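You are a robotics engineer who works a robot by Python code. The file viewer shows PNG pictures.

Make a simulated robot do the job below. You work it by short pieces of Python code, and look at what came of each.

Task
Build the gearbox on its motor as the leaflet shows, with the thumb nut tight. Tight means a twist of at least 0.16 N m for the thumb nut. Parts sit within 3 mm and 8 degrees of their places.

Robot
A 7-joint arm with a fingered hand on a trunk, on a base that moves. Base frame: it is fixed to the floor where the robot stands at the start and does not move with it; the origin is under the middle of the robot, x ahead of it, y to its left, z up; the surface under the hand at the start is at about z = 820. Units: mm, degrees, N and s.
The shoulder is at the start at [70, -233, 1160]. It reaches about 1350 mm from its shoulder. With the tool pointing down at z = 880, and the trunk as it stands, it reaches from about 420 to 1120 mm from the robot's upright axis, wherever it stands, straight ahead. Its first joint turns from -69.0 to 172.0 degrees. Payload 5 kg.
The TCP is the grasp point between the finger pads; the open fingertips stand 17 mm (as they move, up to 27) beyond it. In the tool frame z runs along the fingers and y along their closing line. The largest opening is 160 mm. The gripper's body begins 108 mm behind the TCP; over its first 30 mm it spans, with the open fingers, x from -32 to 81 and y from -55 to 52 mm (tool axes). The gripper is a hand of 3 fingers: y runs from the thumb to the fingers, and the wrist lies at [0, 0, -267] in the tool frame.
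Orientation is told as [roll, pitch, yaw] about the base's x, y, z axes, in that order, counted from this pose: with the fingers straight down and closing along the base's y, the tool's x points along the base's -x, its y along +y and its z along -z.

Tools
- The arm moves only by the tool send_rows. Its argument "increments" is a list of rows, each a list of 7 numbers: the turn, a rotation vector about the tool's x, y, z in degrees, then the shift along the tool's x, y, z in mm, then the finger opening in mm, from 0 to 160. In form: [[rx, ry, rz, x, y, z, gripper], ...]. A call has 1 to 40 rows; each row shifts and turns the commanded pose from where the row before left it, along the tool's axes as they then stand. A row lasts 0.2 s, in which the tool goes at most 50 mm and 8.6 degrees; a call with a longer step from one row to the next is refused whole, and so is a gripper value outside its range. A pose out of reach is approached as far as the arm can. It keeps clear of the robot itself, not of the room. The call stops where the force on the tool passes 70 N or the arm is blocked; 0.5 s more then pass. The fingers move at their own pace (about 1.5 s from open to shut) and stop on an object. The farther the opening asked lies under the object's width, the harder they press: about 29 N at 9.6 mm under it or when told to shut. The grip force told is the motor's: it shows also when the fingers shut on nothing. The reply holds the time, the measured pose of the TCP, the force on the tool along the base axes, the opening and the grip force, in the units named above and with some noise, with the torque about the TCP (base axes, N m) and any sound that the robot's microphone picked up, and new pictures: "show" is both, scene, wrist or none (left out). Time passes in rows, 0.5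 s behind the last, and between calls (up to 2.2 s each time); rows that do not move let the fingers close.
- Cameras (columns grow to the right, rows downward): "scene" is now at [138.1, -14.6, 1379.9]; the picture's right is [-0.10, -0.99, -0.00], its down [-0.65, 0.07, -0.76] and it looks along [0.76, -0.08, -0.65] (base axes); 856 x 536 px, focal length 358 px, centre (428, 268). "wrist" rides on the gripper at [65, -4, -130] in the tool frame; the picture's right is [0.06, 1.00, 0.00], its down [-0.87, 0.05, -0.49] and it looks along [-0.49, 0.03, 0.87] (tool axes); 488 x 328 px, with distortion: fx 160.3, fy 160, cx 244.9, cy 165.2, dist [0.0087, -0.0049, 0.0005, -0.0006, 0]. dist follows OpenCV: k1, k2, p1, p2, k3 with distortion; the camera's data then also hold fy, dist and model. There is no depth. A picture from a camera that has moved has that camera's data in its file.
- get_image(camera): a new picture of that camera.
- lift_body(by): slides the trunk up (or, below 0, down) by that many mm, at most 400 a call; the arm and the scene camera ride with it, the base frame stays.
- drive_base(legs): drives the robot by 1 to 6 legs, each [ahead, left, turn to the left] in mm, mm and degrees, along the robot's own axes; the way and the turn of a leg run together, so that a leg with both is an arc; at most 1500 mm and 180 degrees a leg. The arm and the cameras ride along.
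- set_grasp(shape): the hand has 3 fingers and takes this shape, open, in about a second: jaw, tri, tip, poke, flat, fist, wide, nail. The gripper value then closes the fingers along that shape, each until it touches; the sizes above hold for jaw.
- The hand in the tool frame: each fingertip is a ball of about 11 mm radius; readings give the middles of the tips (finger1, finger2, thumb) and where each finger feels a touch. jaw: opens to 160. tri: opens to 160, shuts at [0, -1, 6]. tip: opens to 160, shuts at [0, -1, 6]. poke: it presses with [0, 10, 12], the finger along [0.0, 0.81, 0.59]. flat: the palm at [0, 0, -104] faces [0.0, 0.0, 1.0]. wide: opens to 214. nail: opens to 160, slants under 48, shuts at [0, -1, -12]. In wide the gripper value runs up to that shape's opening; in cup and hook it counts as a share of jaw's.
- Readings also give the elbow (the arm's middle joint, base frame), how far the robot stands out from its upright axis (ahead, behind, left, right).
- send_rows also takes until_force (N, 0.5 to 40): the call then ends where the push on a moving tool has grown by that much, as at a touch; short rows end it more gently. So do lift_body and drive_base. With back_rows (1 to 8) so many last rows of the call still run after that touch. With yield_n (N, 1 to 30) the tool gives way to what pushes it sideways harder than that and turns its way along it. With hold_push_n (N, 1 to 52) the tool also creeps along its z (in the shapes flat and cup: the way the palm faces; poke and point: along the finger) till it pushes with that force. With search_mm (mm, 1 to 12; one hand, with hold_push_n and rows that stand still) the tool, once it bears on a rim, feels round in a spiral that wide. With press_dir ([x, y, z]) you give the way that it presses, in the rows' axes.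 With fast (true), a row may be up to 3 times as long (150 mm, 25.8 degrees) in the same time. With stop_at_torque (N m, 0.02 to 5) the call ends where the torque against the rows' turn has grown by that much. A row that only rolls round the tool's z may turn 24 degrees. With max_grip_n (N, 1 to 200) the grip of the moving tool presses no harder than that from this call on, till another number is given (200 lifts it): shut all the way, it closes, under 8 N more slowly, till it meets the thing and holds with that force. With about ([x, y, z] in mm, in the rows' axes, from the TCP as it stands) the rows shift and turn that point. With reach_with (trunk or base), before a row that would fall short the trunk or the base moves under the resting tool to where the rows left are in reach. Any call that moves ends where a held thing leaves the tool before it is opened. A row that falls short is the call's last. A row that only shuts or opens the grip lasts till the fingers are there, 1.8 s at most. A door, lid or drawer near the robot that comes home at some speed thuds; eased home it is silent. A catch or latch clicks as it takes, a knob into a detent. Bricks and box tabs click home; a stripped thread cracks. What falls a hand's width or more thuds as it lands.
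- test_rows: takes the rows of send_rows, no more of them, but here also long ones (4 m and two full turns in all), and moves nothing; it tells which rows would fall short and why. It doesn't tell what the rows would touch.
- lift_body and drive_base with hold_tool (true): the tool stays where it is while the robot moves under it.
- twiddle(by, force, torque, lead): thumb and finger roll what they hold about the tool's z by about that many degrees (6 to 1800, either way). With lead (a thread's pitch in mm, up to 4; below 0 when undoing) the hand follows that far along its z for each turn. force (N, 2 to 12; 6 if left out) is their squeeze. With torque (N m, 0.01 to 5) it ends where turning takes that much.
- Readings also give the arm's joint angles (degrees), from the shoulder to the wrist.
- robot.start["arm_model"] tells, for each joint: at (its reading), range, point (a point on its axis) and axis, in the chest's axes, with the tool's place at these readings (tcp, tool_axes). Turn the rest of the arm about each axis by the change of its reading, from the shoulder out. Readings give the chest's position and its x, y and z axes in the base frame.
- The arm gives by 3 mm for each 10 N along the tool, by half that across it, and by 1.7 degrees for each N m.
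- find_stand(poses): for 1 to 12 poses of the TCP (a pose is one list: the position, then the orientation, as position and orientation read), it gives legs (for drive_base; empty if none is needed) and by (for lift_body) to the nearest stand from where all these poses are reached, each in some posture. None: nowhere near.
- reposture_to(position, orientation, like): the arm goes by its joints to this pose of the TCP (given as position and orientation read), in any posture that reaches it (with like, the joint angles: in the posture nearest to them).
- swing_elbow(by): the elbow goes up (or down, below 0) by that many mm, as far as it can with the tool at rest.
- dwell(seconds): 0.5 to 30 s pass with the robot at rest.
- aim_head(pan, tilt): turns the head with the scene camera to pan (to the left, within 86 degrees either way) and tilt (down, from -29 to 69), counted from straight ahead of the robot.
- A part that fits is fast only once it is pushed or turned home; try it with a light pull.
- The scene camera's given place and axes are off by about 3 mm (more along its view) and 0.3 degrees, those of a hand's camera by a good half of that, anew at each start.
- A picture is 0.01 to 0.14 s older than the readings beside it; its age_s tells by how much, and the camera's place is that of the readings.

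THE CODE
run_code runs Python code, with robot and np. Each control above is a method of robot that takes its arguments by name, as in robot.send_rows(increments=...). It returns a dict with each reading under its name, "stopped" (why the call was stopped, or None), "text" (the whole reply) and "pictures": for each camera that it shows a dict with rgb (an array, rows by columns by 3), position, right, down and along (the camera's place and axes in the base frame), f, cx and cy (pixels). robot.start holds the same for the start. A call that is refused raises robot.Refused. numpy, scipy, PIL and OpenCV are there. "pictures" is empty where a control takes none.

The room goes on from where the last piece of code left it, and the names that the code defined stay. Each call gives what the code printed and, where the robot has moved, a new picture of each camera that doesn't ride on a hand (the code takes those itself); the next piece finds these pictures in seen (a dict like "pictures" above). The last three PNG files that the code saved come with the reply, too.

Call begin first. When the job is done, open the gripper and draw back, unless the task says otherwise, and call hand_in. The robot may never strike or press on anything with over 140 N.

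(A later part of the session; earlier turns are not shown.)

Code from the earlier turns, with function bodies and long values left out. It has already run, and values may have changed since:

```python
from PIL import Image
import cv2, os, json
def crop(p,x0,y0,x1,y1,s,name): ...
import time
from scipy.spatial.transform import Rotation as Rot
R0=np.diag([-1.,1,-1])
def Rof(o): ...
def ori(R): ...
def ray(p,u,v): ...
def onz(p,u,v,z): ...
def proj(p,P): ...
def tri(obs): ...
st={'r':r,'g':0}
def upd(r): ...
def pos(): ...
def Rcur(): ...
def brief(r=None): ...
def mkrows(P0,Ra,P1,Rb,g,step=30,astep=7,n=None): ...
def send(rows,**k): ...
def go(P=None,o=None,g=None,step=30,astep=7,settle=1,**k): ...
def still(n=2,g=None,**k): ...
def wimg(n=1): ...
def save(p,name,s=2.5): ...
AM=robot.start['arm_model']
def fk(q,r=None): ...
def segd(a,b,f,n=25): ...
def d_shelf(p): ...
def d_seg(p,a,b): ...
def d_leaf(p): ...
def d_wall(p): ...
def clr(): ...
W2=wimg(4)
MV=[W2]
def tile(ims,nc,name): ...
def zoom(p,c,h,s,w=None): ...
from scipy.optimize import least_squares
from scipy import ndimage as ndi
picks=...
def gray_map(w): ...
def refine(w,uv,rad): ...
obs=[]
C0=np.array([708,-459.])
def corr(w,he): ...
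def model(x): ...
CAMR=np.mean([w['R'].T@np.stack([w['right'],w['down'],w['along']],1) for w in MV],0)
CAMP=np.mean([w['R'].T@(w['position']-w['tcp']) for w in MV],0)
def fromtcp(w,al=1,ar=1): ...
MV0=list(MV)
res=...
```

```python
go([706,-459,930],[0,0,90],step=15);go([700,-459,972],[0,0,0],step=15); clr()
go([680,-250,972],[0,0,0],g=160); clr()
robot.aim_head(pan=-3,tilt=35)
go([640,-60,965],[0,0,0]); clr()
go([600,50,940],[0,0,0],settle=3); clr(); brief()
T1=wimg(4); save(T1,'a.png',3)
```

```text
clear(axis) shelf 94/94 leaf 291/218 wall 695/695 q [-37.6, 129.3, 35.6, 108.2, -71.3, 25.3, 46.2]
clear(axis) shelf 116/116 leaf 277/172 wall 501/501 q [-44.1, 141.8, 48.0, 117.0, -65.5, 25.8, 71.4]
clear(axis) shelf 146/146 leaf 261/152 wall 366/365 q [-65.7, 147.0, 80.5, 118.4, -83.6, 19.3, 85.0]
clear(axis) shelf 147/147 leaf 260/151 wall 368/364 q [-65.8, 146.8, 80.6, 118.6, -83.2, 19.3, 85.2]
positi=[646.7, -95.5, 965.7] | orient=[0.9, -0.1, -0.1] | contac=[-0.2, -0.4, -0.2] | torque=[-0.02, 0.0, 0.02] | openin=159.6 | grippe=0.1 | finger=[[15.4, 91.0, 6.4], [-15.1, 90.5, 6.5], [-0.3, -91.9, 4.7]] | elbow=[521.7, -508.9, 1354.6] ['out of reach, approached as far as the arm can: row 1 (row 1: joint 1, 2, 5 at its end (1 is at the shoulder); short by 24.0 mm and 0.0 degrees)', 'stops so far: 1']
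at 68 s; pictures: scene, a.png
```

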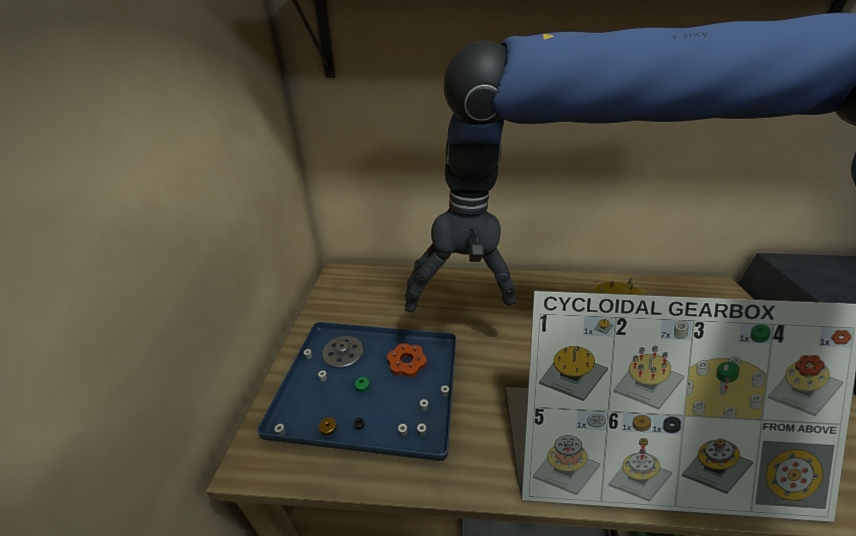

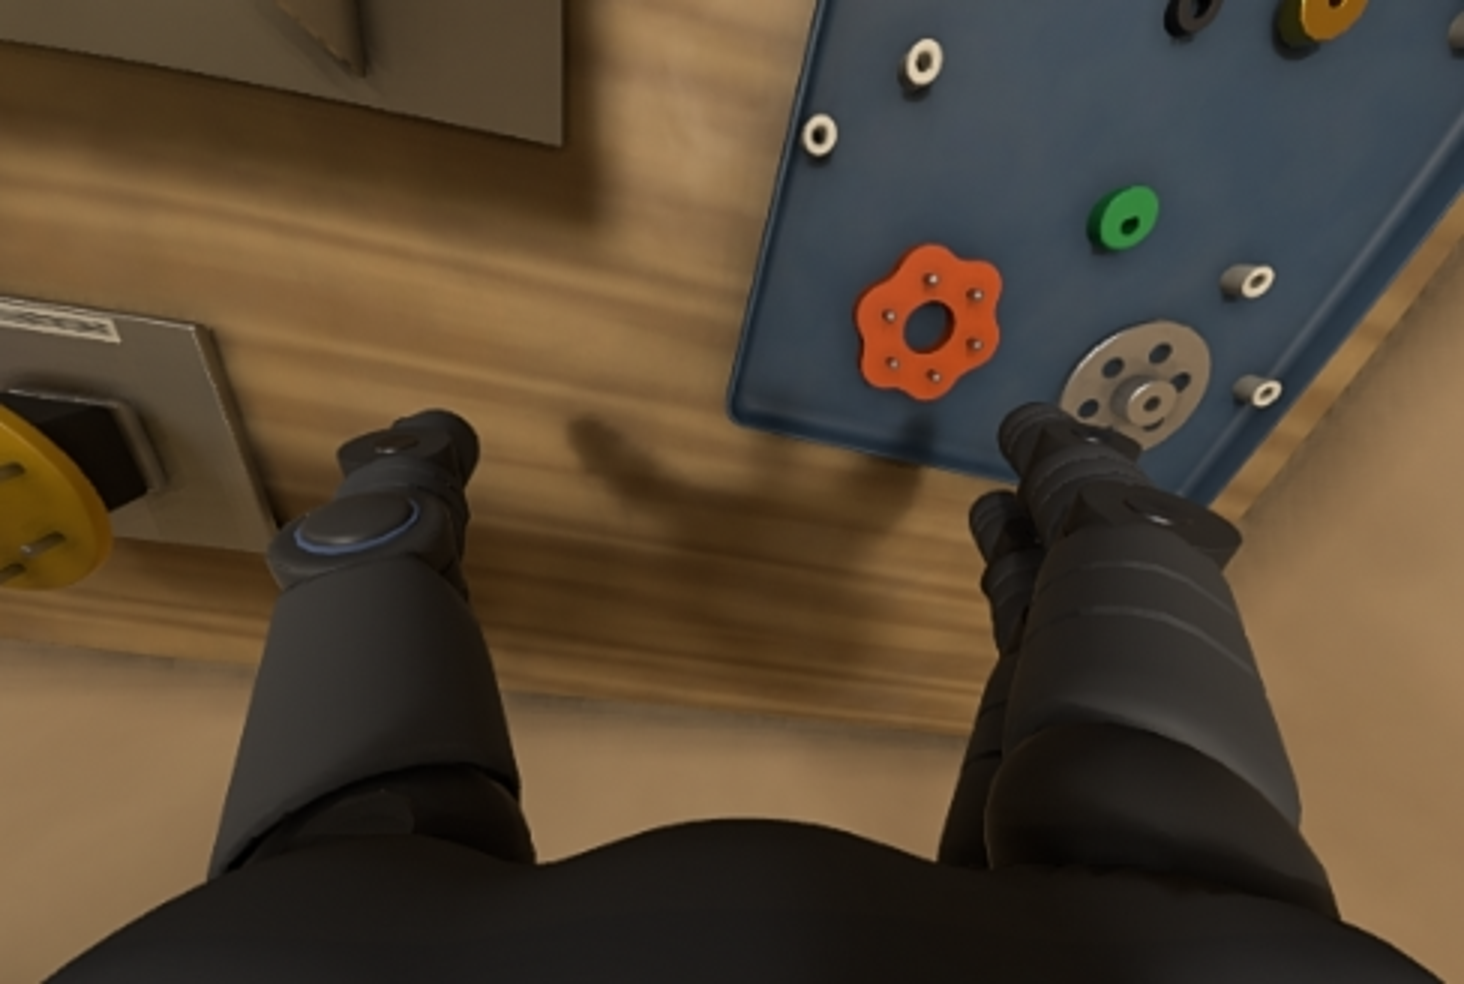

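```python
RG=np.array(AM['range'])
def fake(x,y,hd,z):
    Rz=Rot.from_euler('z',hd,degrees=True).as_matrix()
    return {'chest axes':Rz.T.tolist(),'chest position':(np.array([x,y,z])+Rz@[3,-5,0]).tolist()}
def ik(P,R,stand,q0):
    def f(q):
        pts,T=fk(q,stand); m=(q-RG.mean(1))/(RG[:,1]-RG[:,0])*2
        return np.concatenate([pts[7]-P,Rot.from_matrix(T@R.T).as_rotvec(degrees=True)*5,0.5*m[:6]**4])
    s=least_squares(f,np.clip(q0,RG[:,0]+.1,RG[:,1]-.1),bounds=(RG[:,0],RG[:,1]),max_nfev=40)
    return s.x,np.linalg.norm(s.fun[:6])
keys=[[710,-459,965],[710,-459,900],[660,-100,965],[470,-15,835],[480,217,835],[640,207,835],[480,217,900],[470,-15,930]]
for stand in [(0,0,0,1160),(0,0,0,1350),(0,0,0,1500),(0,0,20,1160),(0,0,20,1350),(0,0,35,1160),(-150,0,0,1350),(-150,0,20,1350)]:
    print('stand',stand); q=np.array([-37,133,25,108,-59,25,50.])
    for P in keys:
        q,e=ik(np.array(P,float),R0,fake(*stand),q); pts,T=fk(q,fake(*stand))
        print('  ',P,np.round(q).astype(int),'err %.0f marg %.0f'%(e,np.min(np.minimum(q-RG[:,0],RG[:,1]-q))),'elb',pts[3].round(),'shelf %.0f leaf %.0f wall %.0f'%(segd(pts[3],pts[4],d_shelf),min(segd(pts[3],pts[4],d_leaf),segd(pts[2],pts[3],d_leaf)),d_wall(pts[4])))
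print(robot.find_stand(poses=[P+[0,0,0] for P in keys])['text'])
r=robot.aim_head(pan=50,tilt=69)
```

```text
stand (0, 0, 0, 1160)
   [710, -459, 965] [-36 134  28 107 -63  28  48] err 0 marg 13 elb [ 332. -626. 1469.] shelf 96 leaf 295 wall 691
   [710, -459, 900] [-41 133  28 108 -60  23  49] err 0 marg 14 elb [ 354. -634. 1437.] shelf 143 leaf 251 wall 696
   [660, -100, 965] [-66 147  79 116 -83  19  82] err 1 marg 0 elb [ 521. -507. 1357.] shelf 136 leaf 239 wall 367
   [470, -15, 835] [-66 147  68 140 -60   6 106] err 61 marg 0 elb [ 523. -509. 1351.] shelf 170 leaf 143 wall 400
   [480, 217, 835] [-66 147  68 137 -42   4 105] err 217 marg 0 elb [ 523. -509. 1351.] shelf 170 leaf 145 wall 392
   [640, 207, 835] [-66 147  66 125 -42   6  94] err 215 marg 0 elb [ 523. -510. 1349.] shelf 170 leaf 158 wall 387
   [480, 217, 900] [-66 147  76 136 -47   9 108] err 202 marg 0 elb [ 521. -508. 1356.] shelf 169 leaf 189 wall 381
   [470, -15, 930] [-66 147  83 140 -71  17 110] err 44 marg 0 elb [ 520. -507. 1360.] shelf 169 leaf 225 wall 383
stand (0, 0, 0, 1350)
   [710, -459, 965] [-51 134  25 107 -50  15  51] err 0 marg 13 elb [ 403. -628. 1577.] shelf 66 leaf 319 wall 704
   [710, -459, 900] [-58 134  25 105 -45  12  51] err 0 marg 8 elb [ 429. -622. 1542.] shelf 97 leaf 278 wall 707
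   [660, -100, 965] [-66 147  55 120 -56   6  83] err 36 marg 0 elb [ 524. -513. 1533.] shelf 108 leaf 283 wall 421
   [470, -15, 835] [-66 147  40 138 -34  -9  89] err 133 marg 0 elb [ 523. -518. 1525.] shelf 155 leaf 169 wall 478
   [480, 217, 835] [-66 147  48 137 -27  -5  92] err 288 marg 0 elb [ 524. -515. 1529.] shelf 155 leaf 210 wall 446
   [640, 207, 835] [-66 147  48 127 -27  -2  86] err 286 marg 0 elb [ 524. -515. 1529.] shelf 143 leaf 223 wall 441
   [480, 217, 900] [-66 147  55 137 -32  -3  97] err 259 marg 0 elb [ 524. -513. 1533.] shelf 155 leaf 244 wall 426
   [470, -15, 930] [-66 147  53 139 -47  -4  98] err 91 marg 0 elb [ 524. -513. 1532.] shelf 155 leaf 238 wall 433
stand (0, 0, 0, 1500)
   [710, -459, 965] [-65 138  22 102 -37   9  53] err 0 marg 1 elb [ 471. -598. 1653.] shelf 40 leaf 326 wall 709
   [710, -459, 900] [-66 147   8 101 -19   9  59] err 21 marg 0 elb [ 517. -534. 1663.] shelf 56 leaf 281 wall 722
   [660, -100, 965] [-66 147  36 121 -34  -1  77] err 104 marg 0 elb [ 523. -520. 1673.] shelf 95 leaf 318 wall 499
   [470, -15, 835] [-66 147  25 135 -19 -12  78] err 226 marg 0 elb [ 522. -525. 1668.] shelf 156 leaf 253 wall 544
   [480, 217, 835] [-66 147  37 136 -19  -8  84] err 372 marg 0 elb [ 523. -520. 1673.] shelf 155 leaf 302 wall 491
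   [640, 207, 835] [-66 147  38 127 -19  -5  80] err 371 marg 0 elb [ 523. -519. 1674.] shelf 135 leaf 312 wall 486
   [480, 217, 900] [-66 147  41 136 -22  -7  87] err 333 marg 0 elb [ 524. -518. 1675.] shelf 155 leaf 324 wall 472
   [470, -15, 930] [-66 147  34 137 -28 -11  84] err 163 marg 0 elb [ 523. -521. 1672.] shelf 155 leaf 289 wall 505
stand (0, 0, 20, 1160)
   [710, -459, 965] [  0 126 -16 115 -60  27  47] err 0 marg 21 elb [ 335. -613. 1488.] shelf 93 leaf 300 wall 692
   [710, -459, 900] [ -4 123 -16 116 -57  21  48] err 0 marg 24 elb [ 360. -625. 1456.] shelf 136 leaf 257 wall 697
   [660, -100, 965] [-34 133  37 129 -63  24  90] err 0 marg 14 elb [ 513. -478. 1482.] shelf 133 leaf 271 wall 371
   [470, -15, 835] [-52 147  46 144 -53   7 120] err 24 marg 0 elb [ 615. -324. 1444.] shelf 85 leaf 192 wall 289
   [480, 217, 835] [-66 147  67 134 -56   6 121] err 94 marg 0 elb [ 665. -300. 1350.] shelf 76 leaf 199 wall 207
   [640, 207, 835] [-66 147  63 120 -59  10 106] err 67 marg 0 elb [ 666. -301. 1348.] shelf 78 leaf 198 wall 171
   [480, 217, 900] [-66 147  76 134 -63  12 123] err 81 marg 0 elb [ 664. -299. 1356.] shelf 72 leaf 201 wall 198
   [470, -15, 930] [-37 147  45 144 -50  21 120] err 26 marg 0 elb [ 535. -354. 1536.] shelf 162 leaf 263 wall 301
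stand (0, 0, 20, 1350)
   [710, -459, 965] [-15 116 -15 115 -52  11  48] err 0 marg 29 elb [ 410. -641. 1572.] shelf 61 leaf 325 wall 707
   [710, -459, 900] [-24 112 -10 113 -51   6  47] err 0 marg 31 elb [ 432. -649. 1524.] shelf 95 leaf 284 wall 711
   [660, -100, 965] [-52 135  33 128 -53   5  91] err 0 marg 12 elb [ 600. -438. 1579.] shelf 79 leaf 291 wall 367
   [470, -15, 835] [-66 147  30 140 -37 -16 107] err 42 marg 0 elb [ 670. -312. 1520.] shelf 33 leaf 176 wall 339
   [480, 217, 835] [-66 147  43 134 -33  -6 108] err 166 marg 0 elb [ 669. -307. 1526.] shelf 34 leaf 261 wall 269
   [640, 207, 835] [-66 147  41 121 -34  -1 100] err 139 marg 0 elb [ 669. -307. 1525.] shelf 34 leaf 294 wall 247
   [480, 217, 900] [-66 147  51 134 -40  -3 113] err 136 marg 0 elb [ 668. -304. 1530.] shelf 35 leaf 304 wall 244
   [470, -15, 930] [-66 147  47 144 -56  -9 120] err 4 marg 0 elb [ 668. -306. 1530.] shelf 35 leaf 268 wall 291
stand (0, 0, 35, 1160)
   [710, -459, 965] [ 29 131 -48 118 -62  26  43] err 0 marg 16 elb [ 326. -596. 1480.] shelf 93 leaf 299 wall 690
   [710, -459, 900] [ 28 127 -53 119 -58  20  44] err 0 marg 20 elb [ 351. -604. 1455.] shelf 137 leaf 257 wall 696
   [660, -100, 965] [ -7 126   7 135 -61  23  91] err 0 marg 9 elb [ 514. -475. 1490.] shelf 131 leaf 271 wall 371
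   [470, -15, 835] [-36 147  15 144 -35  11 117] err 67 marg 0 elb [ 612. -218. 1529.] shelf 100 leaf 222 wall 257
   [480, 217, 835] [-66 147  66 136 -67   6 135] err 8 marg 0 elb [ 721. -118. 1349.] shelf 67 leaf 188 wall 90
   [640, 207, 835] [-58 144  50 122 -60  12 115] err 0 marg 3 elb [ 704. -168. 1394.] shelf 27 leaf 210 wall 74
   [480, 217, 900] [-62 147  71 136 -71  14 137] err 0 marg 0 elb [ 707. -126. 1385.] shelf 35 leaf 204 wall 91
   [470, -15, 930] [-21 147  15 144 -37  27 117] err 70 marg 0 elb [ 524. -279. 1597.] shelf 181 leaf 278 wall 268
stand (-150, 0, 0, 1350)
   [710, -459, 965] [-62 143  32  84 -52  26  44] err 0 marg 4 elb [ 341. -558. 1538.] shelf 86 leaf 307 wall 691
   [710, -459, 900] [-66 145  28  83 -44  25  48] err 0 marg 0 elb [ 363. -539. 1515.] shelf 129 leaf 259 wall 694
   [660, -100, 965] [-66 147  52 106 -50  11  72] err 77 marg 0 elb [ 374. -514. 1531.] shelf 153 leaf 270 wall 468
   [470, -15, 835] [-66 147  42 126 -34  -3  83] err 137 marg 0 elb [ 374. -518. 1525.] shelf 289 leaf 186 wall 488
   [480, 217, 835] [-66 147  49 127 -27  -2  87] err 293 marg 0 elb [ 374. -515. 1529.] shelf 295 leaf 227 wall 458
   [640, 207, 835] [-66 147  48 118 -26   1  81] err 314 marg 0 elb [ 374. -515. 1529.] shelf 243 leaf 216 wall 466
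   [480, 217, 900] [-66 147  54 127 -32   0  90] err 263 marg 0 elb [ 374. -513. 1532.] shelf 294 leaf 258 wall 438
   [470, -15, 930] [-66 147  53 126 -47   2  88] err 94 marg 0 elb [ 374. -513. 1531.] shelf 286 leaf 247 wall 443
stand (-150, 0, 20, 1350)
   [710, -459, 965] [-39 121   6  94 -51  21  45] err 0 marg 26 elb [ 360. -571. 1558.] shelf 78 leaf 313 wall 696
   [710, -459, 900] [-47 121   7  93 -45  19  46] err 0 marg 19 elb [ 385. -560. 1530.] shelf 117 leaf 268 wall 698
   [660, -100, 965] [-57 138  34 108 -53  14  78] err 0 marg 9 elb [ 473. -405. 1564.] shelf 122 leaf 283 wall 364
   [470, -15, 835] [-66 147  32 125 -40  -6  99] err 13 marg 0 elb [ 520. -312. 1521.] shelf 182 leaf 189 wall 318
   [480, 217, 835] [-66 147  42 122 -34  -1 100] err 146 marg 0 elb [ 519. -307. 1526.] shelf 183 leaf 259 wall 264
   [640, 207, 835] [-66 147  40 109 -33   5  92] err 146 marg 0 elb [ 519. -308. 1525.] shelf 165 leaf 265 wall 261
   [480, 217, 900] [-66 147  49 122 -42   2 103] err 115 marg 0 elb [ 518. -305. 1529.] shelf 184 leaf 304 wall 235
   [470, -15, 930] [-62 142  41 129 -53   0 101] err 0 marg 4 elb [ 499. -354. 1547.] shelf 198 leaf 266 wall 304
legs: []
by: 0.0
at 69 s; pictures: scene
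```

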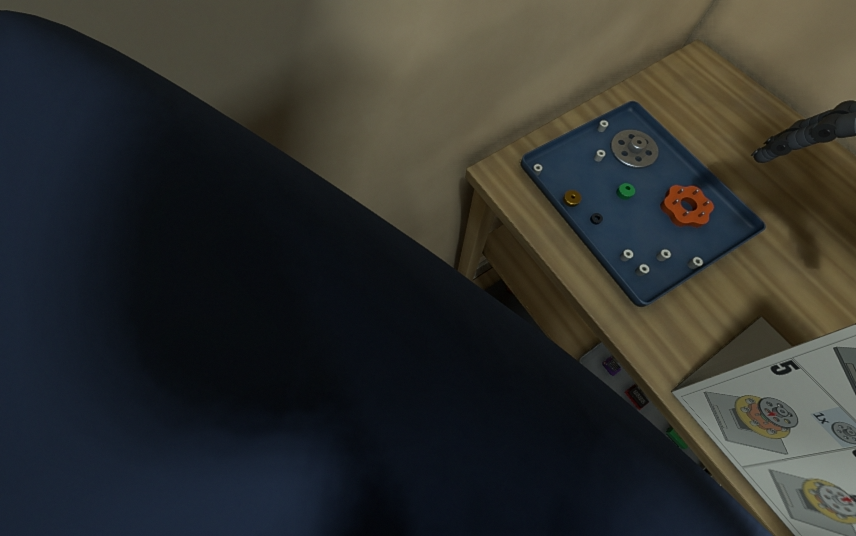

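```python
_P=np.array(AM['point']+[AM['tcp']],float);_A=np.array(AM['axis'],float);_A/=np.linalg.norm(_A,axis=1)[:,None];_at=np.array(AM['at']);_T=np.array(AM['tool_axes'],float).T
_K=[np.array([[0,-a[2],a[1]],[a[2],0,-a[0]],[-a[1],a[0],0]]) for a in _A];_K2=[k@k for k in _K]
def fkj(q,C,c):
    R=C.copy();t=c.copy();pts=[];ax=[]
    for i in range(7):
        pts.append(R@_P[i]+t);ax.append(R@_A[i]);a=np.radians(q[i]-_at[i]);Ri=np.eye(3)+np.sin(a)*_K[i]+(1-np.cos(a))*_K2[i]
        t=t+R@(_P[i]-Ri@_P[i]);R=R@Ri
    pts.append(R@_P[7]+t);return np.array(pts),np.array(ax),R@_T
def ik2(P,Rt,C,c,q):
    q=q.copy();mid=RG.mean(1);half=(RG[:,1]-RG[:,0])/2
    for it in range(45):
        pts,ax,T=fkj(q,C,c);E=Rt@T.T
        e=np.concatenate([P-pts[7],150*np.array([E[2,1]-E[1,2],E[0,2]-E[2,0],E[1,0]-E[0,1]])])
        J=np.vstack([np.cross(ax,pts[7]-pts[:7]).T,300*ax.T])*np.pi/180
        Jp=J.T@np.linalg.inv(J@J.T+0.05*np.eye(6));m=(q-mid)/half
        dq=Jp@e+(np.eye(7)-Jp@J)@(-8*m**5*90/half)*(it<40)
        q+=dq*min(1,10/np.abs(dq).max())
    return q,np.linalg.norm(e),pts
keys=np.array([[710,-459,965],[710,-459,900],[660,-100,965],[470,-15,930],[470,-15,835],[480,217,835],[640,207,835],[640,207,930],[620,10,835]],float)
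def evals(stand,v=False):
    f=fake(*stand);C=np.array(f['chest axes']).T;c=np.array(f['chest position']);q=np.array([0,126,-16,115,-60,27,47.]);o=[]
    for P in keys:
        q,e,pts=ik2(P,R0,C,c,q);mg=np.min(np.minimum(q-RG[:,0],RG[:,1]-q))
        o.append([mg if e<2 else -99,segd(pts[3],pts[4],d_shelf,8),min(segd(pts[3],pts[4],d_leaf,8),segd(pts[2],pts[3],d_leaf,8)),d_wall(pts[4])])
        if v: print(P,q.round(),pts[3].round(),np.round(o[-1]))
    return np.min(o,0)
out=[]
t0=time.time()
for x in (-100,-200,-300):
  for y in (-80,20):
    for hd in (30,40,50):
      for z in (1000,1080,1160):
        out.append([x,y,hd,z,*evals((x,y,hd,z))])
out=np.array(out);print(time.time()-t0);print(out[np.argsort(-out[:,4])][:25].round())
r=robot.aim_head(pan=86,tilt=25);save(r['pictures']['scene'],'a.png',1)
r=robot.aim_head(pan=-86,tilt=25);save(r['pictures']['scene'],'b.png',1)
r=robot.aim_head(pan=0,tilt=69)
```

```text
6.03994083404541
[[-300.   20.   50. 1160.   14.  119.  199.   64.]
 [-300.   20.   50. 1080.   11.  127.  191.   61.]
 [-200.  -80.   50. 1160.    9.  104.  187.   73.]
 [-200.  -80.   50. 1080.    8.  113.  183.   74.]
 [-300.  -80.   50. 1160.    8.  115.  193.   66.]
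 [-200.   20.   40. 1160.    8.  107.  190.   70.]
 [-300.   20.   50. 1000.    7.  137.  182.   57.]
 [-200.   20.   50. 1000.    7.  124.  174.   69.]
 [-200.   20.   40. 1080.    6.  116.  185.   70.]
 [-300.  -80.   50. 1080.    6.  122.  183.   64.]
 [-200.   20.   50. 1160.    5.  107.  191.   70.]
 [-200.   20.   50. 1080.    5.  116.  188.   71.]
 [-300.   20.   40. 1160.    5.  118.  198.   62.]
 [-200.  -80.   50. 1000.    5.  121.  168.   72.]
 [-200.   20.   40. 1000.    3.  124.  172.   67.]
 [-300.   20.   40. 1080.    3.  126.  188.   59.]
 [-300.  -80.   50. 1000.    2.  132.  172.   59.]
 [-200.  -80.   40. 1160.    1.  104.  187.   72.]
 [-300.   20.   40. 1000.   -0.  137.  178.   54.]
 [-200.  -80.   40. 1080.   -1.  114.  182.   72.]
 [-100.  -80.   40. 1080.   -1.  109.  177.   78.]
 [-100.  -80.   40. 1000.   -1.  116.  168.   81.]
 [-100.  -80.   50. 1000.   -2.  115.  167.   82.]
 [-100.  -80.   40. 1160.   -2.   96.  186.   75.]
 [-200.   20.   30. 1160.   -2.  109.  191.   68.]]
at 76 s; pictures: scene, a.png, b.png
```

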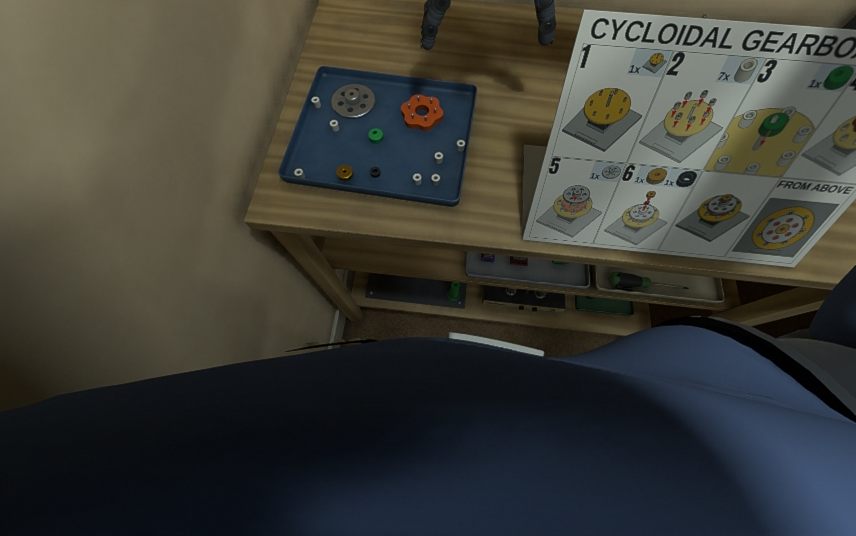

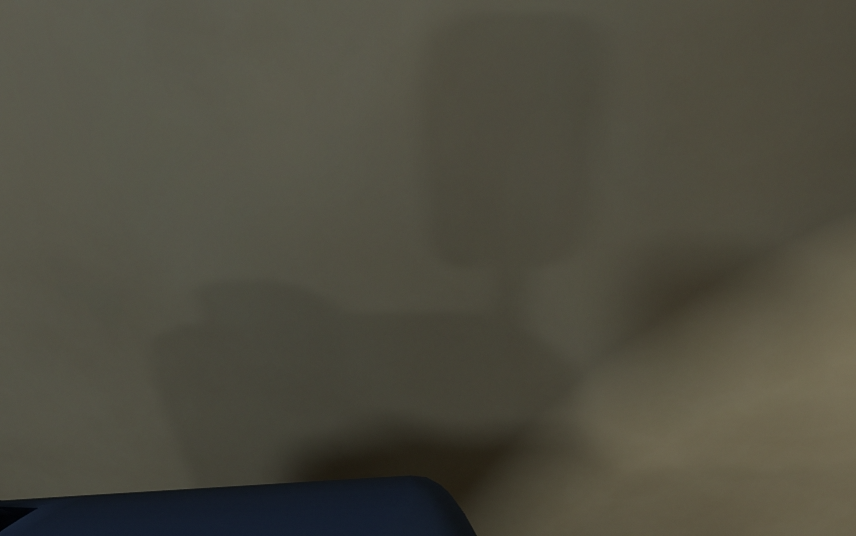

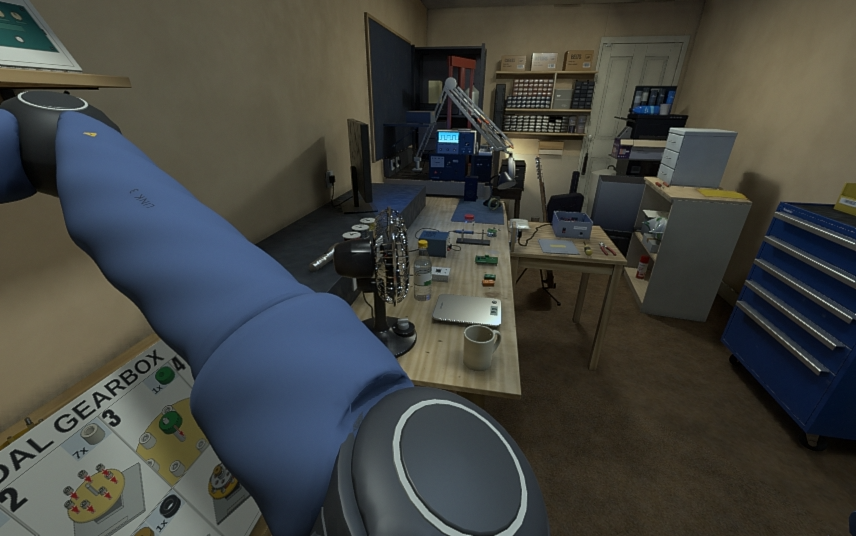

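```python
out=[]
for x in (-220,-280,-340):
  for y in (-60,-30):
    for hd in (50,57,64,71):
      for z in (1100,1160,1220):
        out.append([x,y,hd,z,*evals((x,y,hd,z))])
out=np.array(out);print(out[np.argsort(-out[:,4])][:15].round())
evals((-280,-40,57,1160),True)
```

```text
[[-340.  -60.   64. 1220.   22.  115.  201.   64.]
 [-340.  -30.   64. 1220.   21.  116.  203.   63.]
 [-340.  -60.   64. 1160.   20.  121.  201.   63.]
 [-340.  -30.   64. 1160.   19.  123.  203.   62.]
 [-340.  -30.   71. 1220.   18.  118.  204.   63.]
 [-340.  -30.   57. 1220.   16.  115.  200.   64.]
 [-340.  -60.   71. 1160.   16.  123.  203.   63.]
 [-340.  -30.   57. 1160.   16.  122.  201.   62.]
 [-340.  -60.   64. 1100.   16.  127.  195.   61.]
 [-340.  -30.   64. 1100.   16.  129.  198.   60.]
 [-280.  -60.   57. 1160.   16.  113.  194.   68.]
 [-280.  -60.   57. 1220.   15.  105.  194.   68.]
 [-280.  -30.   57. 1160.   15.  114.  195.   67.]
 [-340.  -30.   71. 1160.   15.  124.  205.   62.]
 [-280.  -30.   57. 1220.   15.  106.  195.   67.]]
[ 710. -459.  965.] [ 19. 129. -67.  83. -52.  41.  35.] [ 286. -437. 1476.] [ 18. 114. 281. 671.]
[ 710. -459.  900.] [ 20. 126. -70.  84. -47.  37.  38.] [ 303. -445. 1447.] [ 21. 160. 235. 676.]
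[ 660. -100.  965.] [  5. 127. -31. 103. -58.  31.  67.] [ 340. -355. 1488.] [ 20. 152. 269. 353.]
[470. -15. 930.] [ 10. 125. -24. 129. -59.  20.  91.] [ 332. -381. 1477.] [ 15. 322. 268. 308.]
[470. -15. 835.] [  3. 120. -26. 129. -55.  10.  91.] [ 379. -364. 1428.] [ 15. 311. 195. 306.]
[480. 217. 835.] [-37. 127.  18. 116. -55.  15. 106.] [ 453. -151. 1418.] [ 20. 265. 303.  82.]
[640. 207. 835.] [-41. 127.  14.  96. -54.  24.  89.] [ 462. -133. 1403.] [ 20. 240. 294.  68.]
[640. 207. 930.] [-33. 130.  12.  96. -58.  30.  88.] [ 435. -146. 1452.] [ 17. 215. 346.  67.]
[620.  10. 835.] [-12. 119. -16. 108. -54.  19.  80.] [ 418. -305. 1413.] [ 28. 244. 200. 260.]
at 76 s; pictures: none, as the robot has not moved
```

```python
go([660,-230,965],[0,0,0],g=60); clr()
def drive_to(x,y,hd,**k):
    bx,by,bh=st['r']['robot x, y, heading']; a=np.radians(bh+(hd-bh)/2); d=np.array([x-bx,y-by])
    dt=np.radians(hd-bh); sc=1 if abs(dt)<1e-3 else (dt/2)/np.sin(dt/2)
    leg=[sc*(d[0]*np.cos(a)+d[1]*np.sin(a)),sc*(-d[0]*np.sin(a)+d[1]*np.cos(a)),hd-bh]
    r=upd(robot.drive_base(legs=[list(map(float,leg))],**k)); print(np.round(leg),r['robot x, y, heading'],r['stands out']); brief(); clr(); return r
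robot.aim_head(pan=-30,tilt=25)
r=drive_to(-90,-30,10,hold_tool=True)
if not r['stopped']: r=drive_to(-180,-45,25,hold_tool=True)
```

```text
clear(axis) shelf 131/131 leaf 265/152 wall 486/486 q [-48.7, 139.8, 55.5, 119.5, -70.2, 23.6, 74.0]
[-92. -22.  10.] [-89.4, -32.7, 9.9] [769.0, 280.0, 280.0, 714.0]
positi=[661.9, -228.5, 965.4] | orient=[-0.4, 0.1, 0.1] | contac=[-0.5, -1.2, 0.0] | torque=[0.01, 0.01, -0.01] | openin=59.6 | grippe=0.0 | finger=[[15.3, 39.8, 5.9], [-15.2, 40.5, 6.6], [0.0, -41.5, 4.9]] | elbow=[403.6, -561.9, 1426.5] ['stops so far: 1']
clear(axis) shelf 131/131 leaf 264/152 wall 483/483 q [-47.4, 135.3, 50.1, 112.0, -72.6, 23.6, 70.2]
[-90.  15.  15.] [-178.2, -40.0, 25.0] [746.0, 280.0, 280.0, 807.0]
positi=[663.3, -229.5, 966.1] | orient=[-0.5, 0.2, 0.2] | contac=[-0.8, 0.4, 1.0] | torque=[-0.02, -0.02, 0.01] | openin=59.7 | grippe=0.2 | finger=[[15.3, 39.8, 5.9], [-15.2, 40.5, 6.6], [0.0, -41.5, 4.9]] | elbow=[383.5, -553.9, 1379.8] ['stops so far: 1']
clear(axis) shelf 124/124 leaf 265/154 wall 479/479 q [-40.8, 121.4, 41.6, 105.6, -80.6, 21.0, 63.0]
at 85 s; pictures: scene
```

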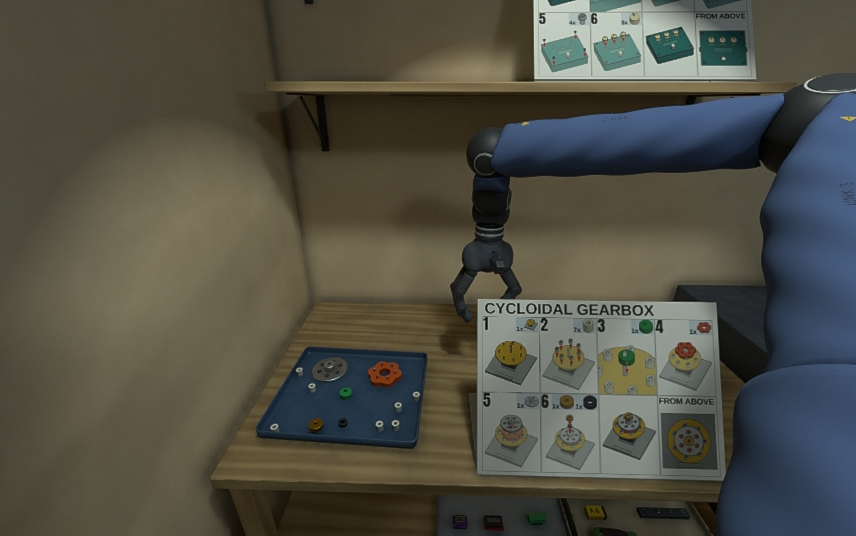

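```python
r=upd(robot.swing_elbow(by=70)); brief(); clr()
r=drive_to(-250,-50,43,hold_tool=True)
if not r['stopped']:
    r=upd(robot.swing_elbow(by=40)); clr()
    r=drive_to(-315,-50,62,hold_tool=True)
robot.aim_head(pan=-70,tilt=25); print(r['text'])
```

```text
positi=[663.8, -229.8, 965.8] | orient=[-0.5, 0.3, 0.2] | contac=[0.0, 0.8, 0.2] | torque=[0.01, -0.01, -0.02] | openin=59.7 | grippe=0.1 | finger=[[15.3, 39.8, 5.9], [-15.2, 40.5, 6.6], [0.0, -41.5, 4.9]] | elbow=[363.9, -518.2, 1450.7] ['stops so far: 1']
clear(axis) shelf 133/133 leaf 262/153 wall 479/479 q [-31.8, 128.8, 24.7, 106.9, -67.6, 26.4, 65.9]
[-66.  32.  18.] [-249.4, -52.3, 43.3] [626.0, 280.0, 280.0, 851.0]
positi=[662.9, -226.4, 966.0] | orient=[-0.4, 0.4, 0.6] | contac=[0.3, -0.6, 0.0] | torque=[-0.03, 0.0, 0.03] | openin=59.7 | grippe=0.1 | finger=[[15.3, 39.8, 5.9], [-15.2, 40.5, 6.6], [0.0, -41.5, 4.9]] | elbow=[352.0, -520.7, 1365.4] ['stops so far: 1']
clear(axis) shelf 123/123 leaf 258/154 wall 475/475 q [-3.2, 111.5, 0.3, 101.3, -82.9, 20.1, 55.8]
clear(axis) shelf 128/128 leaf 264/153 wall 473/473 q [-3.5, 116.2, -4.8, 102.2, -76.2, 23.4, 57.3]
[-38.  54.  19.] [-318.8, -51.7, 61.9] [394.0, 280.0, 280.0, 1006.0]
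positi=[664.0, -226.1, 966.0] | orient=[-0.4, 0.4, 0.8] | contac=[0.3, 0.0, -0.1] | torque=[0.02, 0.0, 0.0] | openin=59.7 | grippe=0.0 | finger=[[15.3, 39.8, 5.9], [-15.2, 40.5, 6.6], [0.0, -41.5, 4.9]] | elbow=[292.8, -438.4, 1418.8] ['stops so far: 1']
clear(axis) shelf 129/129 leaf 262/154 wall 464/464 q [30.6, 123.4, -50.3, 95.0, -73.0, 26.5, 47.7]
time_s: 94.1
position: [664.0, -226.1, 966.0]
orientation: [-0.4, 0.4, 0.8]
contact_force: [0.3, 0.0, -0.1]
torque: [0.02, 0.0, 0.0]
opening: 59.7
gripper_force: 0.0
shape: tip
fingertips: [[15.3, 39.8, 5.9], [-15.2, 40.5, 6.6], [0.0, -41.5, 4.9]]
joint angles: [30.6, 123.4, -50.3, 95.0, -73.0, 26.5, 47.7]
elbow: [292.8, -438.4, 1418.8]
trunk travel left (down, up): [-553.0, 387.0]
robot x, y, heading: [-318.8, -51.7, 61.9]
stands out: [394.0, 280.0, 280.0, 1006.0]
chest position: [-310.1, -52.9, 1162.0]
chest axes: [[0.4726, 0.8813, -0.0008], [-0.8813, 0.4726, 0.007], [0.0065, -0.0026, 1.0]]
head pan, tilt: [-30.0, 24.9]
stops so far: 1
at 96 s; pictures: scene
```

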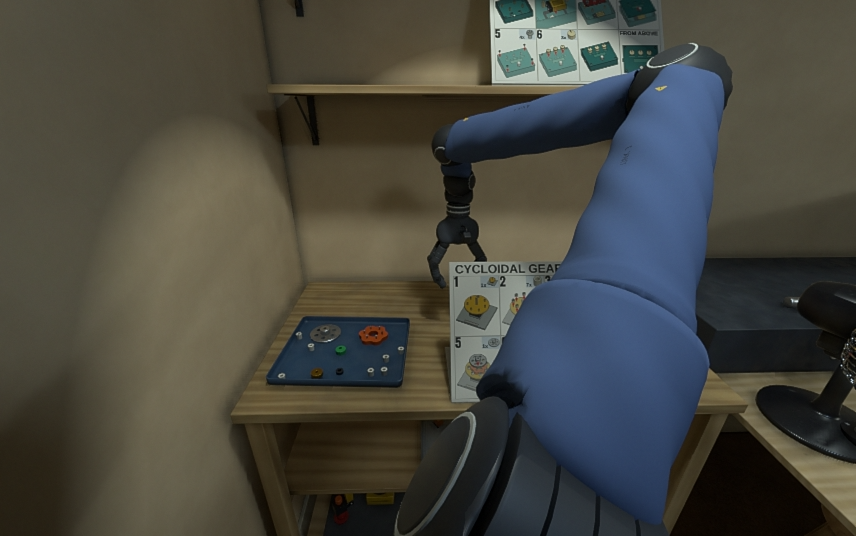

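```python
r=upd(robot.swing_elbow(by=50)); clr()
def tst(P,o):
    t=robot.test_rows(increments=mkrows(pos(),Rcur(),np.array(P,float),Rof(o),st['g'],step=60,astep=20)); return t['text']
go([660,-60,965],[0,0,0],g=130); clr()
print(tst([610,30,900],[0,0,0]))
TV=[]
for P,yaw in [([610,30,900],0),([585,110,890],-7),([500,100,890],-7),([500,10,890],-7)]:
    r=go(P,[0,0,yaw],settle=3); brief(); clr(); TV.append(wimg(4))
tile([cv2.resize(w['rgb'][:260],None,fx=2,fy=2,interpolation=cv2.INTER_CUBIC) for w in TV],2,'a.png')
```

```text
clear(axis) shelf 136/136 leaf 259/153 wall 463/463 q [22.3, 127.7, -51.3, 96.3, -63.0, 31.4, 51.2]
clear(axis) shelf 153/153 leaf 273/181 wall 316/316 q [10.7, 122.0, -30.2, 98.3, -67.5, 28.0, 64.2]
every row is in reach
fingertips at the last pose, as now bent (base frame): [[595.0, 107.0, 892.0], [625.0, 107.0, 892.0], [610.0, -45.0, 894.0]]
positi=[609.9, 31.3, 899.6] | orient=[-0.1, 0.4, -0.5] | contac=[-0.5, 0.8, 0.6] | mean f=[-0.47, 0.18, 0.11] | torque=[-0.02, 0.0, 0.01] | openin=130.8 | grippe=0.0 | finger=[[14.5, 74.8, 6.8], [-14.7, 74.8, 6.9], [0.2, -76.9, 4.7]] | elbow=[385.4, -313.3, 1401.7] ['stops so far: 1']
clear(axis) shelf 230/230 leaf 241/224 wall 237/237 q [1.7, 116.5, -18.9, 104.7, -67.0, 21.3, 76.4]
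positi=[583.4, 109.7, 889.4] | orient=[0.2, 0.0, -6.6] | contac=[0.4, -0.1, 0.2] | mean f=[-0.27, 0.42, 0.03] | torque=[0.0, 0.04, 0.02] | openin=130.8 | grippe=0.0 | finger=[[14.5, 74.8, 6.8], [-14.7, 74.8, 6.9], [0.2, -76.9, 4.7]] | elbow=[405.7, -267.7, 1394.4] ['stops so far: 1']
clear(axis) shelf 260/262 leaf 256/288 wall 169/168 q [-10.9, 115.7, -4.1, 105.9, -67.2, 19.5, 90.0]
positi=[499.9, 100.0, 888.9] | orient=[0.0, -0.1, -7.1] | contac=[-0.6, 0.4, 0.5] | mean f=[-0.66, 0.08, -0.23] | torque=[0.01, -0.02, 0.01] | openin=130.8 | grippe=0.2 | finger=[[14.5, 74.8, 6.8], [-14.7, 74.8, 6.9], [0.2, -76.9, 4.7]] | elbow=[396.8, -300.8, 1387.5] ['stops so far: 1']
clear(axis) shelf 302/324 leaf 257/268 wall 190/186 q [-3.3, 114.4, -7.5, 117.8, -68.9, 15.9, 98.8]
positi=[502.7, 9.9, 890.5] | orient=[-0.1, -0.1, -7.1] | contac=[-0.5, -0.1, 0.4] | mean f=[-0.2, -0.21, 0.04] | torque=[0.02, 0.02, 0.0] | openin=130.8 | grippe=0.1 | finger=[[14.5, 74.8, 6.8], [-14.7, 74.8, 6.9], [0.2, -76.9, 4.7]] | elbow=[356.9, -366.3, 1402.8] ['stops so far: 1']
clear(axis) shelf 310/312 leaf 233/179 wall 276/275 q [15.4, 117.0, -28.6, 120.8, -67.0, 16.1, 92.7]
at 105 s; pictures: scene, a.png
```

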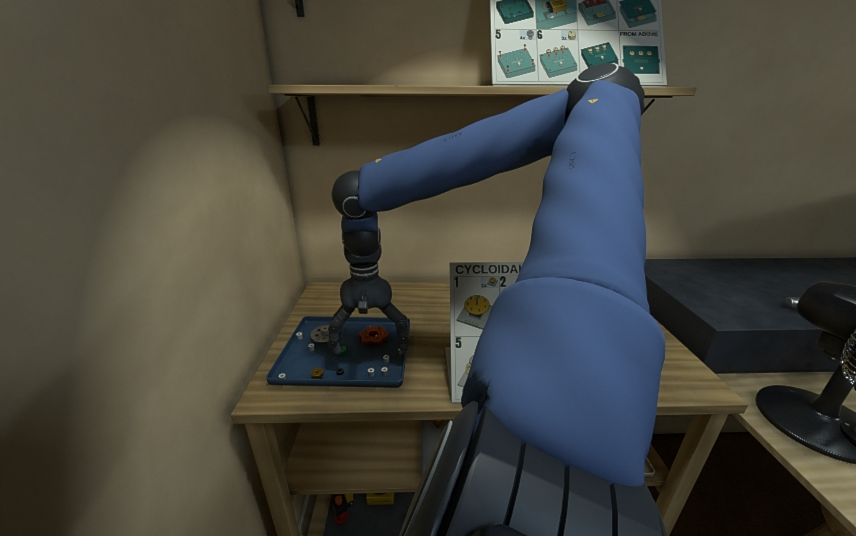

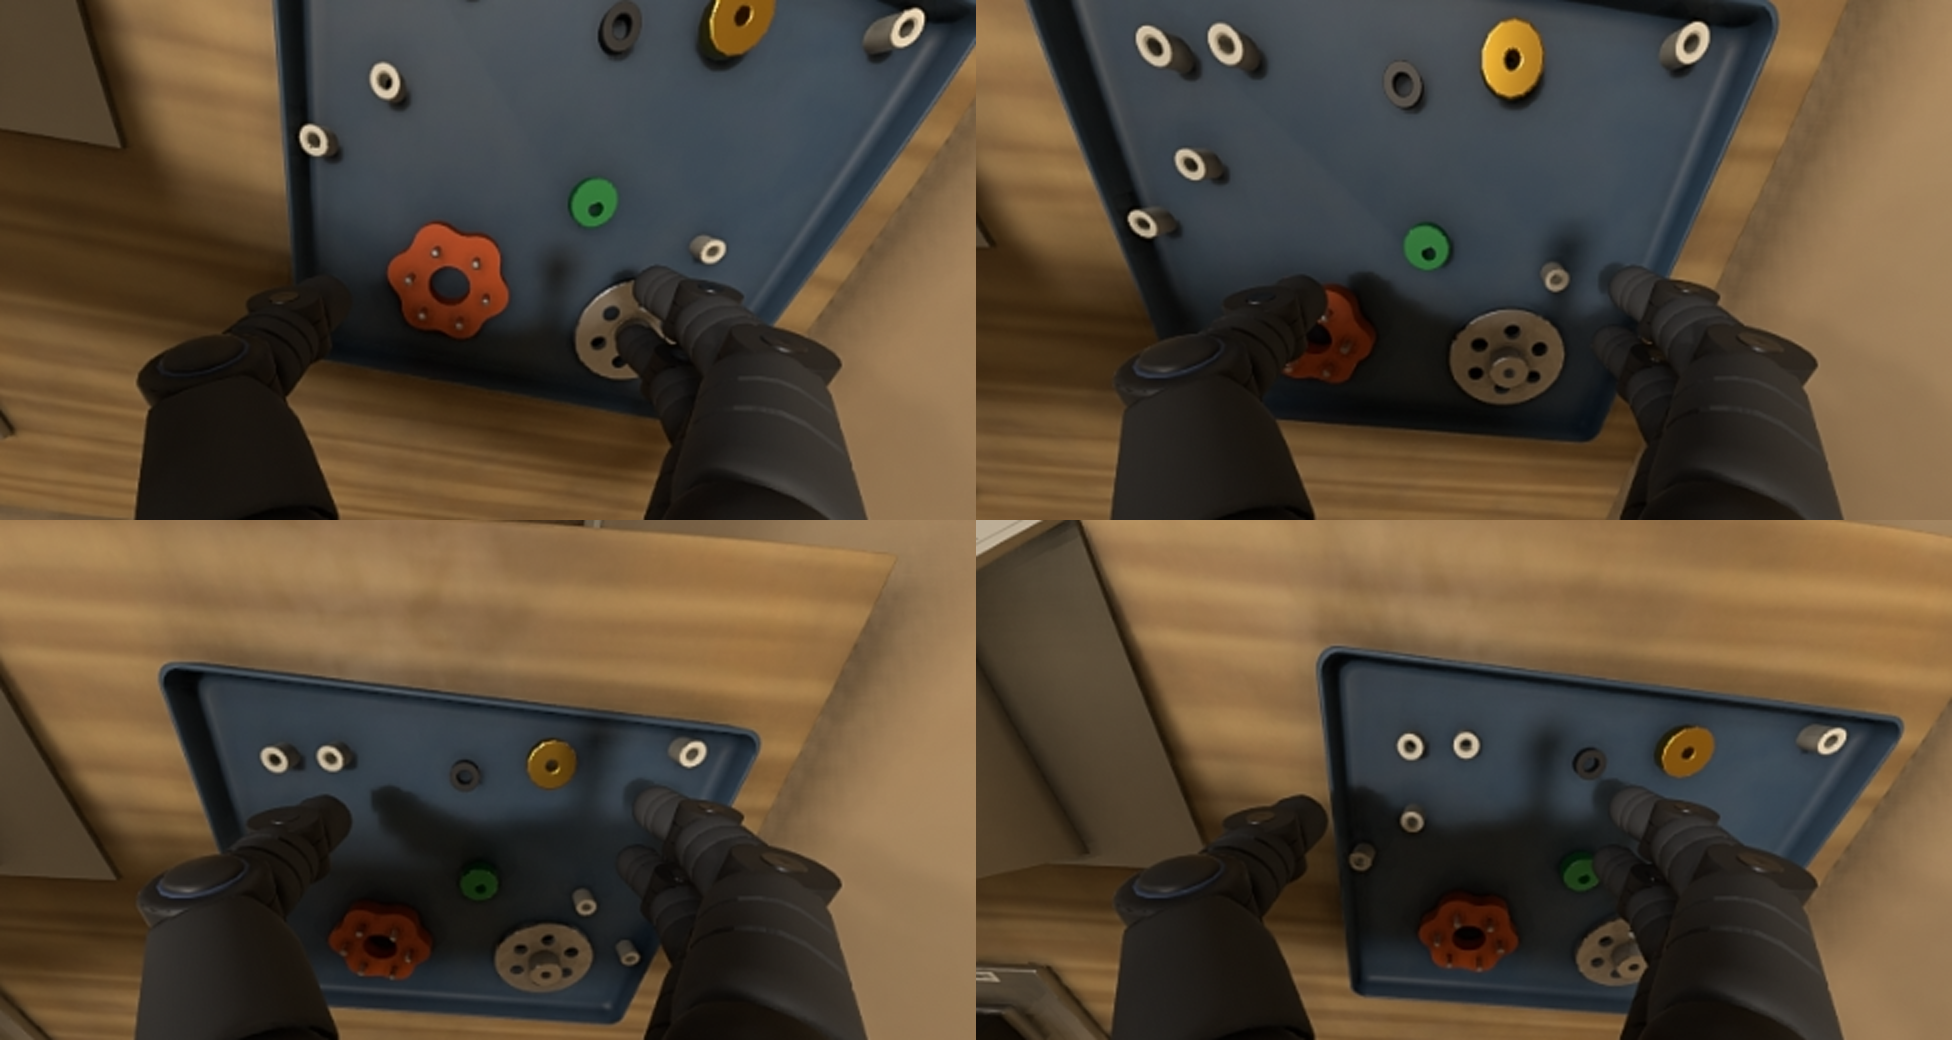

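```python
def tv(k,u,v): return (TV[k],(u-(k%2)*976+.5)/2-.5,(v-(k//2)*520+.5)/2-.5)
pk={'rA':[(1,1154,46),(2,274,759),(3,1410,746)],'rB':[(1,1224,44),(2,330,757),(3,1466,745)],'rC':[(0,385,80),(1,1190,163),(3,1412,819)],
'rD':[(0,314,139),(1,1142,222),(3,1359,859)],'rE':[(0,908,28),(1,1692,43),(2,692,753),(3,1832,740)],'rF':[(0,712,250),(1,1556,279),(2,586,904)],'rG':[(2,630,958)],
'sp':[(0,621,26),(1,1402,84),(2,464,775),(3,1590,763)],'nut':[(0,744,16),(1,1513,59),(2,552,764),(3,1689,752)],'cam':[(0,595,202),(1,1426,247),(2,479,885)],
'disc':[(0,449,285),(2,380,945),(3,1469,936)],'hub':[(1,1509,373),(2,546,975),(3,1634,967)]}
PP={}
for n,l in pk.items():
    o=[tv(*x) for x in l]
    if n=='rG': o.append((T1,1266/3,393/3))
    X,e=tri(o); PP[n]=X; print(n,X,np.abs(e).max())
def topview(w,c,z,half,s,grid=0):
    n=int(2*half*s); a=(np.arange(n)+.5)/s-half
    Y,X=np.meshgrid(c[1]-a,c[0]-a)   # up = +x, left = +y
    uv=proj(w,np.stack([X.ravel(),Y.ravel(),np.full(X.size,z)],1)).reshape(n,n,2).astype(np.float32)
    im=cv2.remap(w['rgb'],uv[...,0],uv[...,1],cv2.INTER_CUBIC)
    if grid:
        for t in np.arange(-(half//grid)*grid,half,grid):
            k=int((t+half)*s); im[k,::4]=(0,255,255); im[::4,k]=(0,255,255)
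    return im
def bright(im,g=1.0):
    f=im.astype(float); return np.clip(f*255/np.percentile(f,99.5),0,255).astype(np.uint8)
tile([bright(topview(TV[k],PP[n],PP[n][2],h,240/h,10)) for k,n,h in [(3,'rA',20),(2,'sp',20),(2,'nut',20),(1,'cam',20),(0,'disc',48),(1,'hub',48)]],3,'a.png')
tile([bright(zoom(TV[k],proj(TV[k],PP[n]),24,10)) for k,n in [(1,'rA'),(0,'rD'),(3,'rE'),(3,'nut'),(3,'sp'),(0,'cam')]],3,'b.png')
```

```text
rA [471.72 -18.29 837.82] 1.05
rB [472.85  12.7  837.93] 1.12
rC [516.69 -24.43 836.25] 0.88
rD [543.42 -63.94 836.42] 0.68
rE [482.97 214.14 837.15] 0.9
rF [589.08 164.94 834.84] 0.76
rG [644.24 203.55 837.78] 0.39
sp [489.44  85.37 830.02] 0.93
nut [484.5  136.7  837.56] 0.79
cam [565.8   88.17 835.72] 0.54
disc [620.01   5.28 834.51] 0.64
hub [652.46 136.13 843.66] 0.54
at 105 s; pictures: a.png, b.png
```

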